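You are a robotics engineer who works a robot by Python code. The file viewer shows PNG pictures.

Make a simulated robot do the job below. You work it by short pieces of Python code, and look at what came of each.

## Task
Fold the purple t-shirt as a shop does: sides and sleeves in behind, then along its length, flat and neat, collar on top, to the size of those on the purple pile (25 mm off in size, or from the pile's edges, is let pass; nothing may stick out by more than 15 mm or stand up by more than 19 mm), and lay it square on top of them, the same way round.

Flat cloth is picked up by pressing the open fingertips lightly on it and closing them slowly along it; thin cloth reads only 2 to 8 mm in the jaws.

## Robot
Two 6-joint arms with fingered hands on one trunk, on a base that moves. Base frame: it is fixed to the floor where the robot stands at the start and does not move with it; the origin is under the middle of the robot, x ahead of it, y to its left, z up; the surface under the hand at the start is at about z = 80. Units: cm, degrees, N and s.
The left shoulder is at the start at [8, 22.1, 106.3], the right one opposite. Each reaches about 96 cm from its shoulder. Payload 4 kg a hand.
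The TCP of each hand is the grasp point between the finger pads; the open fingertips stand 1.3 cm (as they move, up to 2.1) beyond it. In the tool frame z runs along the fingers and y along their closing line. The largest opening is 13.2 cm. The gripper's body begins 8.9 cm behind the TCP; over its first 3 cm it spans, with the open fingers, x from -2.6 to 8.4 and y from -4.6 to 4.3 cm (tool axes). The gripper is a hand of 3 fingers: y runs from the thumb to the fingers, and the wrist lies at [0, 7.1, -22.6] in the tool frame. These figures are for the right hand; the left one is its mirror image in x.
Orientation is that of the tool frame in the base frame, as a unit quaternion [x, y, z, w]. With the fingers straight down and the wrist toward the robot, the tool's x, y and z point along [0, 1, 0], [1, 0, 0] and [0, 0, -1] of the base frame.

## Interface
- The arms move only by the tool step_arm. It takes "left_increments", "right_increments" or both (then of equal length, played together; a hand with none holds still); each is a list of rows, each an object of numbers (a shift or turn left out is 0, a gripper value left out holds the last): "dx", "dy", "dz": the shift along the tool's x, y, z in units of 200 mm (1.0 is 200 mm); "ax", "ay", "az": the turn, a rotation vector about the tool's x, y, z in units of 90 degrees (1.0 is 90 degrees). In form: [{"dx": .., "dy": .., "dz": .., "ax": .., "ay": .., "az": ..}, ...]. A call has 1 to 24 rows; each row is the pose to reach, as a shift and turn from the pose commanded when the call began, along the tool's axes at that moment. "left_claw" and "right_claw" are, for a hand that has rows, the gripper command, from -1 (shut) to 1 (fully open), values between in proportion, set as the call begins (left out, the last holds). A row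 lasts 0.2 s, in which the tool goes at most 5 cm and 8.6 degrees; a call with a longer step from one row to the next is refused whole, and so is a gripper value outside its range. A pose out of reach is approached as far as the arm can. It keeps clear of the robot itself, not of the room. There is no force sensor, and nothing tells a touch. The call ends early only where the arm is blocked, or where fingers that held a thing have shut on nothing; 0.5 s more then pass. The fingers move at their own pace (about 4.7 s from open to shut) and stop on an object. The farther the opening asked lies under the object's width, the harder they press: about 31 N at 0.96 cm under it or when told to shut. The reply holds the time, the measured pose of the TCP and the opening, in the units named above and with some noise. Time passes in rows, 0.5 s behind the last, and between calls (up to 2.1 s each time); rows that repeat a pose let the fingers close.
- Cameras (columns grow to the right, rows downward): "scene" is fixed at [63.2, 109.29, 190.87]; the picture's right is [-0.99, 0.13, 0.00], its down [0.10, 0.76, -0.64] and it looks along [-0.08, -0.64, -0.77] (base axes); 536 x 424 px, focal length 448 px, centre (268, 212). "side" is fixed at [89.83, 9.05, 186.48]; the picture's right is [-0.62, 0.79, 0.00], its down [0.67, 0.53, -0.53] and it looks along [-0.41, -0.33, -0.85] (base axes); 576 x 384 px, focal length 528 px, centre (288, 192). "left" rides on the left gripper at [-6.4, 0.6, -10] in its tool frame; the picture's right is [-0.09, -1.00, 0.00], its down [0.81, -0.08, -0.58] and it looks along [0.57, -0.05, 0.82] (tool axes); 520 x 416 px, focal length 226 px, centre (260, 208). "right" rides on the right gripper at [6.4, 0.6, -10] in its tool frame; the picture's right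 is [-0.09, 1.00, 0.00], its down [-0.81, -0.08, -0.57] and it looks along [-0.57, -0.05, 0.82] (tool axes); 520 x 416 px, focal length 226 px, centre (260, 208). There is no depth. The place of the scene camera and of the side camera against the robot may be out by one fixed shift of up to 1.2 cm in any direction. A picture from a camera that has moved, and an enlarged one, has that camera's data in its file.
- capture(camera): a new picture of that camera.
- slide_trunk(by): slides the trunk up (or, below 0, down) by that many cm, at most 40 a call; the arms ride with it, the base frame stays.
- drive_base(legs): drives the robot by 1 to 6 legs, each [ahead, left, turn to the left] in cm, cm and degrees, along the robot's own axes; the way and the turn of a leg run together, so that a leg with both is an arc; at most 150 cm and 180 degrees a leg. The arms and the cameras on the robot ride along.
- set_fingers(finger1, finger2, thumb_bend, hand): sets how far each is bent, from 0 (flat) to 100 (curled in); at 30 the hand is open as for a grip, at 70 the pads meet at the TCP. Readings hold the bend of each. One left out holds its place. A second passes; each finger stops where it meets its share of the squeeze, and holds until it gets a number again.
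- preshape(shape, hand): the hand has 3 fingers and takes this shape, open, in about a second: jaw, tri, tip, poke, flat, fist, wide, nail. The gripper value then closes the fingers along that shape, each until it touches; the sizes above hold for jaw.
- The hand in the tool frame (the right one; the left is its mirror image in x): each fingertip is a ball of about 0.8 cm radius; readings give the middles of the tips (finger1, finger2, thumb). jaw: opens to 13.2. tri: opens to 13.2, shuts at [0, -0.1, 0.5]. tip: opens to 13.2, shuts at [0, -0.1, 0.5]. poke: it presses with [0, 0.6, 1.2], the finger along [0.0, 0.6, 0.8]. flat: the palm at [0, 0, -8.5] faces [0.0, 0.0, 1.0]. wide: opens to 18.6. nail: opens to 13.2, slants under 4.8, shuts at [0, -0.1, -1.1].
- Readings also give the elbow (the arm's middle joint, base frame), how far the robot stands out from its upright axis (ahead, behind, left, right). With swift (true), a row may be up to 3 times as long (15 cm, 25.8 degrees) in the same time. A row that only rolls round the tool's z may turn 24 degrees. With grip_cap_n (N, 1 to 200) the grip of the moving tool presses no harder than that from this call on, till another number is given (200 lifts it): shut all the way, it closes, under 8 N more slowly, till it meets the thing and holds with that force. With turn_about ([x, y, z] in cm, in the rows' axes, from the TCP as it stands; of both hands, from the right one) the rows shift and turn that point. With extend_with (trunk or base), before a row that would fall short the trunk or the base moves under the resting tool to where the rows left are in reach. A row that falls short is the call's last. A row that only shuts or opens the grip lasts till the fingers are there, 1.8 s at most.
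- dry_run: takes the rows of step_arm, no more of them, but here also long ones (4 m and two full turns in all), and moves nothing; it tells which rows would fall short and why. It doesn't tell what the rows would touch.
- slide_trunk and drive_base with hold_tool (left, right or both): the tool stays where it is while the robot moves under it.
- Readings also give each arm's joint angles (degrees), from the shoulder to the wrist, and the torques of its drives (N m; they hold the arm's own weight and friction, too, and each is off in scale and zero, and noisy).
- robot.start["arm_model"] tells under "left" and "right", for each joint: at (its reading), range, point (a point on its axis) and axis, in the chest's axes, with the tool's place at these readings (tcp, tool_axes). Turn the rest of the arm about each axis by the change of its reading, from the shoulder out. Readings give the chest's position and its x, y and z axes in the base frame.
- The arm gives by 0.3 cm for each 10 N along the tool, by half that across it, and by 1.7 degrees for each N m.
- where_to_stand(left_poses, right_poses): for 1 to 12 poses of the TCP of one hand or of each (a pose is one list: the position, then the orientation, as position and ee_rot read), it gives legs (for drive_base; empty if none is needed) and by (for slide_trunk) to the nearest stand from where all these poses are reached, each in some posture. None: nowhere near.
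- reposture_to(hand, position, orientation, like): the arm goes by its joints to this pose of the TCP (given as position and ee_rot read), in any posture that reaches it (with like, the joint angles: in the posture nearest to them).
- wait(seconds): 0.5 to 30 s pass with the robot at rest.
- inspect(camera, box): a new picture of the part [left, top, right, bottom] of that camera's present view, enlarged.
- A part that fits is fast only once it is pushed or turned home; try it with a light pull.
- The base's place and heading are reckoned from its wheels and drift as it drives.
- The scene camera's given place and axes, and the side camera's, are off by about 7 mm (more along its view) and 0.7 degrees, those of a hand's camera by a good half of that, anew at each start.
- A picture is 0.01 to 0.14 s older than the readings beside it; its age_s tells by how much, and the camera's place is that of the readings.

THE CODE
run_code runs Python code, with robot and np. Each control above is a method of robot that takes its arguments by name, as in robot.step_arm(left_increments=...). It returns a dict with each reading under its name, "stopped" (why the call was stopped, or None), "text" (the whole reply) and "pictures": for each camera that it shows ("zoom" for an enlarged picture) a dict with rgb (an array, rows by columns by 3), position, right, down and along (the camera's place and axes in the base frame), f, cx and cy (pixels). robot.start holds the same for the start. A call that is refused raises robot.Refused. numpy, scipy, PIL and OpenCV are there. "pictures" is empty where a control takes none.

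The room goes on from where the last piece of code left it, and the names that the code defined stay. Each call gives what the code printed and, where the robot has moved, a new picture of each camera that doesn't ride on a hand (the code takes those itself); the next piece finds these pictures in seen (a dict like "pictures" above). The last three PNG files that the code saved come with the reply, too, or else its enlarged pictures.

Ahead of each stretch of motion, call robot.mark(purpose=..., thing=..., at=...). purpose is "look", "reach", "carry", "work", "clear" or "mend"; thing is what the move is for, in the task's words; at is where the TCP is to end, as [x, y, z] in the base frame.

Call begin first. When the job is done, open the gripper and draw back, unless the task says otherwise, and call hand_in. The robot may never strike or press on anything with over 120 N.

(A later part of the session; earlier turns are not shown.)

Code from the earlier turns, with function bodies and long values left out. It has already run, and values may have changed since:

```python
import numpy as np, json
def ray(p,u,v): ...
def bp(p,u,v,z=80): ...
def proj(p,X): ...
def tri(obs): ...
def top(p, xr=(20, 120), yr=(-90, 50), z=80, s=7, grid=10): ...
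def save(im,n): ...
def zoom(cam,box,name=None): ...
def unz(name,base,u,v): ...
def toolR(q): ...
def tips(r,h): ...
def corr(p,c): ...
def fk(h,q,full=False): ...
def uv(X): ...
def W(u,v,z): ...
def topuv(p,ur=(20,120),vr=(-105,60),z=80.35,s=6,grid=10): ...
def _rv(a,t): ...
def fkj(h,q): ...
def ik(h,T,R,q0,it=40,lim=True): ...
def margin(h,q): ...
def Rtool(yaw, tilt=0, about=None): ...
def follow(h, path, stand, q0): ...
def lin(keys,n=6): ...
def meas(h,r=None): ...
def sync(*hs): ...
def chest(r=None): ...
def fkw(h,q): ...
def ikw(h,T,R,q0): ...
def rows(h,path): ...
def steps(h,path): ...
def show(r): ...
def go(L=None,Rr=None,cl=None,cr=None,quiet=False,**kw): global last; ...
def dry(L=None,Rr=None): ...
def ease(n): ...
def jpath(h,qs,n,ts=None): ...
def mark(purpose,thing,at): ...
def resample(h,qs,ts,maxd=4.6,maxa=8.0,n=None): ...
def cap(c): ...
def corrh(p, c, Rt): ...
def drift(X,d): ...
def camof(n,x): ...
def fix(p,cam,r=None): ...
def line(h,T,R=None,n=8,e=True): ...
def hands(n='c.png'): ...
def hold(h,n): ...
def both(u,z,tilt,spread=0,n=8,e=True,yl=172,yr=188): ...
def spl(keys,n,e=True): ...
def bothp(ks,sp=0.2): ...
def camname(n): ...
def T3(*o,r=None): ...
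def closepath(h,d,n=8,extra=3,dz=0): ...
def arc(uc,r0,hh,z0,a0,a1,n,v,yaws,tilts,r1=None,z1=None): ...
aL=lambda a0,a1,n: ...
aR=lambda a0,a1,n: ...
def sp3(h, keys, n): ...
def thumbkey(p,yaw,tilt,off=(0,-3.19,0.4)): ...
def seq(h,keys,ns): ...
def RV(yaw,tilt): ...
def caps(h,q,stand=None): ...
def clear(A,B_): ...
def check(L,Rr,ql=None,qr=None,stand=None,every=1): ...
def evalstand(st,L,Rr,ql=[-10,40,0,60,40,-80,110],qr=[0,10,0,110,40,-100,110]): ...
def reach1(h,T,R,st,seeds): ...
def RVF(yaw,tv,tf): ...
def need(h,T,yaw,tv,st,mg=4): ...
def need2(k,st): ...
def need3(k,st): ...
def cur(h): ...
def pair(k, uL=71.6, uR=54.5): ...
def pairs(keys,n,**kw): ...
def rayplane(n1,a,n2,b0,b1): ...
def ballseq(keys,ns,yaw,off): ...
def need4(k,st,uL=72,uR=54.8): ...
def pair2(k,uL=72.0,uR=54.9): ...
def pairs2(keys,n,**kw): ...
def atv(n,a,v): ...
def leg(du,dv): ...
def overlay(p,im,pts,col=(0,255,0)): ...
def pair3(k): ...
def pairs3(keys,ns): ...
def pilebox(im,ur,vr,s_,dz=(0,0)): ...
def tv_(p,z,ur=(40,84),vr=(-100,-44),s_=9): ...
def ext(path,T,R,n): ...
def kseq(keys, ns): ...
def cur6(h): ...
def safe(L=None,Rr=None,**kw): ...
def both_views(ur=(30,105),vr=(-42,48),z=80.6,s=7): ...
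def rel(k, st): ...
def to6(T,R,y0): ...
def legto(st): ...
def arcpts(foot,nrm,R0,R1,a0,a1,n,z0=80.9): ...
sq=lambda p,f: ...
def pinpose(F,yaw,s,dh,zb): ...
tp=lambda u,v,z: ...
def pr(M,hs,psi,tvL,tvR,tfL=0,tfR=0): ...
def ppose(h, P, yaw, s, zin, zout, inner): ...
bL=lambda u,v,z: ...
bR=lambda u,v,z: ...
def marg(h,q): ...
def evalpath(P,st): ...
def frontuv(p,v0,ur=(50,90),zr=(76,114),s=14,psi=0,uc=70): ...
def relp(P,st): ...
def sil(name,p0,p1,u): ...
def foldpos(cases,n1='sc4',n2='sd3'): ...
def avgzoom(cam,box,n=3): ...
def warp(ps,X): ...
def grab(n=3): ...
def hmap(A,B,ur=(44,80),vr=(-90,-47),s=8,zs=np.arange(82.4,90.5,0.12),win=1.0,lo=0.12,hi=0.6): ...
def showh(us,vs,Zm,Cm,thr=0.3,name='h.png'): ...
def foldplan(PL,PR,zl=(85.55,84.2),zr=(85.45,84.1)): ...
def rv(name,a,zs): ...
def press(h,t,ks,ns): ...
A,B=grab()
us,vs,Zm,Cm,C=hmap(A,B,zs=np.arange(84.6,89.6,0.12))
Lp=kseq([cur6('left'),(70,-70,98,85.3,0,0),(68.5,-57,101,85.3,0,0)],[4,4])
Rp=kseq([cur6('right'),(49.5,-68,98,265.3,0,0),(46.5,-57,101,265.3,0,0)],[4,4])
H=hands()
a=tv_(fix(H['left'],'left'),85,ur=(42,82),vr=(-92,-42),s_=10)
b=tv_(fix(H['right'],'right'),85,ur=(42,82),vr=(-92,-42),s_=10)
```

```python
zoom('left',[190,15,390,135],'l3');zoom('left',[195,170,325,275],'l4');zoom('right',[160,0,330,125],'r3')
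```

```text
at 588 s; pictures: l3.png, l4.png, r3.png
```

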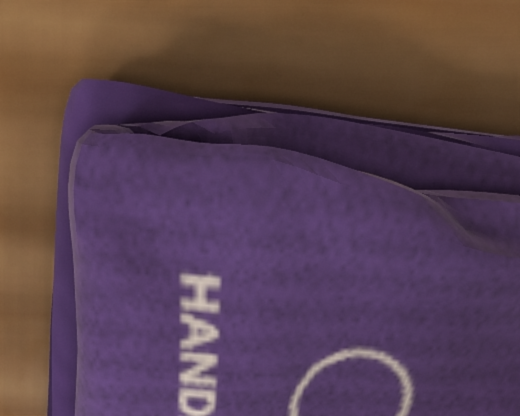

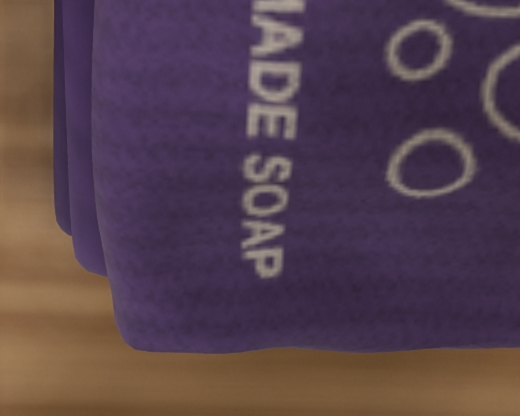

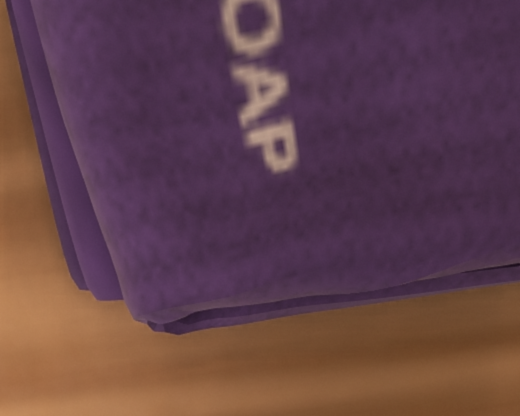

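```python
print('far: pile',rv('l3',(60,160),[83]),'shirt',rv('l3',(69,175),[85.7]))
print('mid: pile',rv('l3',(52,390),[83]),'shirt',rv('l3',(76,390),[85.7]))
print('mid2: pile',rv('l4',(65,60),[83]),'shirt',rv('l4',(92,100),[85.7]))
print('near: pile',rv('r3',(70,200),[83]),'shirt',rv('r3',(95,225),[85.7]))
print('far side: pile',rv('l3',(150,89),[83]),rv('l3',(480,134),[83]),'shirt hem half',rv('l3',(270,113),[85]),rv('l3',(500,149),[85]),'top',rv('l3',(200,143),[87]),rv('l3',(480,194),[86.5]))
print('near side: pile',rv('r3',(110,300),[83]),'shirt hem half',rv('r3',(180,334),[85]),rv('r3',(500,284),[85]),'top',rv('r3',(200,308),[87]),rv('r3',(480,270),[86.5]))
print('near corner top',T3(('l4',150,351),('r3',165,312)))
```

```text
far: pile [(73.8, -52.2, 83.0)] shirt [(73.5, -52.9, 85.7)]
mid: pile [(64.3, -50.8, 83.0)] shirt [(65.3, -52.5, 85.7)]
mid2: pile [(59.2, -50.3, 83.0)] shirt [(59.2, -51.7, 85.7)]
near: pile [(52.7, -50.0, 83.0)] shirt [(51.9, -51.3, 85.7)]
far side: pile [(76.1, -55.8, 83.0)] [(74.9, -68.7, 83.0)] shirt hem half [(75.4, -60.1, 85.0)] [(74.5, -68.7, 85.0)] top [(74.5, -57.6, 87.0)] [(73.2, -67.7, 86.5)]
near side: pile [(49.5, -50.3, 83.0)] shirt hem half [(48.2, -52.9, 85.0)] [(47.9, -64.1, 85.0)] top [(49.2, -54.2, 87.0)] [(48.7, -63.2, 86.5)]
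near corner top (array([ 49.38, -53.23,  87.67]), array([0.04, 0.04]))
at 588 s; pictures: none, as the robot has not moved
```

```python
mark('clear','purple t-shirt',(46,-35,101))
last=robot.drive_base(legs=[leg(-22,22)]);sync();show(last)
zoom('scene',[222,5,312,75],'sc4');zoom('side',[45,30,225,175],'sd3')
print('H',T3(('sc4',127,222),('sd3',224,268)),'small',T3(('sc4',330,165),('sd3',305,135)))
```

```text
t 591.0 stopped None chest [  4.8 -31.8 156.1] [-3.44, -31.93, -41.2]
left [ 46.3  -34.83 101.05] err [0. 0. 0.] 0.0 gap 13.13 bend [30.0, 30.0, 30.0] tips [[-1.24, 7.41, 0.54], [1.22, 7.43, 0.52], [-0.05, -7.59, 0.36]] 
   q [0.6, -15.2, 0.0, 119.3, 36.9, -87.9, 115.2] tq [0.18, 4.62, -0.01, 6.7, 0.56, 0.32, -0.02]
right [ 24.39 -34.73 101.04] err [0. 0. 0.] 0.0 gap 13.21 bend [30.0, 30.0, 28.0] tips [[1.16, 7.38, 0.45], [-1.14, 7.47, 0.46], [-0.04, -7.5, 0.36]] 
   q [-58.2, -19.1, 0.0, 122.3, 31.8, -78.6, 127.1] tq [0.74, 2.48, -0.04, 5.75, 0.32, 0.24, 0.08]
H (array([ 70.89, -56.97,  87.32]), array([0.01, 0.01])) small (array([ 57.02, -67.04,  87.13]), array([0.05, 0.05]))
at 591 s; pictures: scene, side, sc4.png, sd3.png
```

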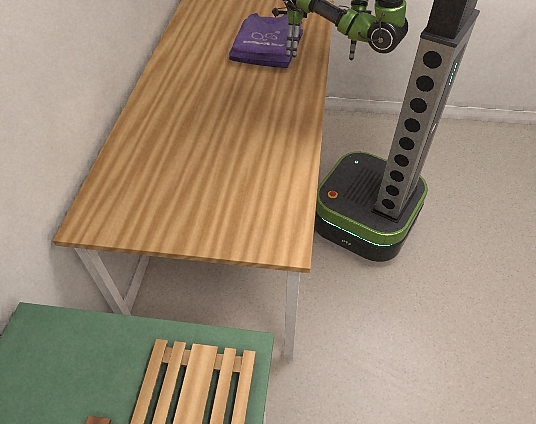

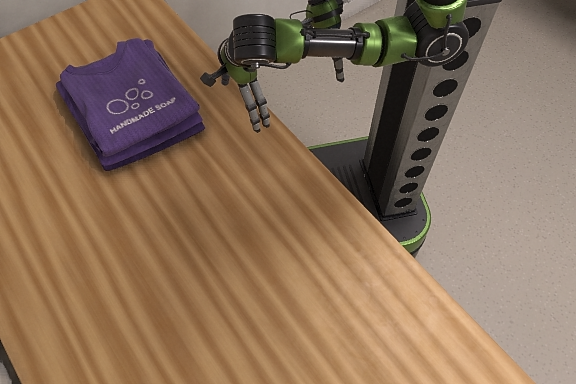

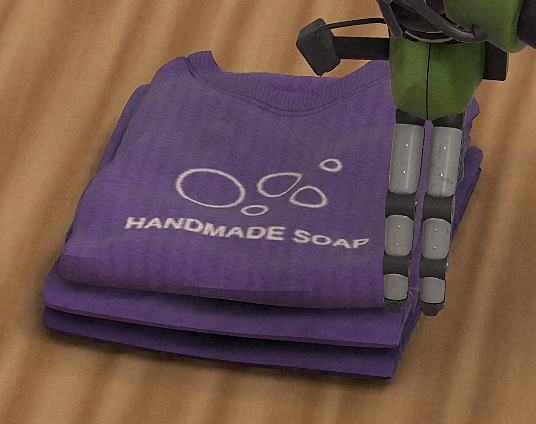

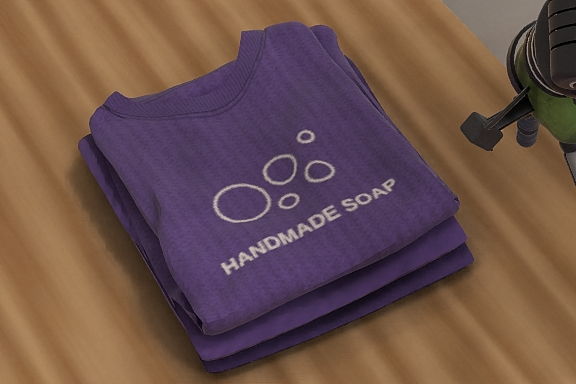

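Request:
hand_in()

```text
Handed in.
```

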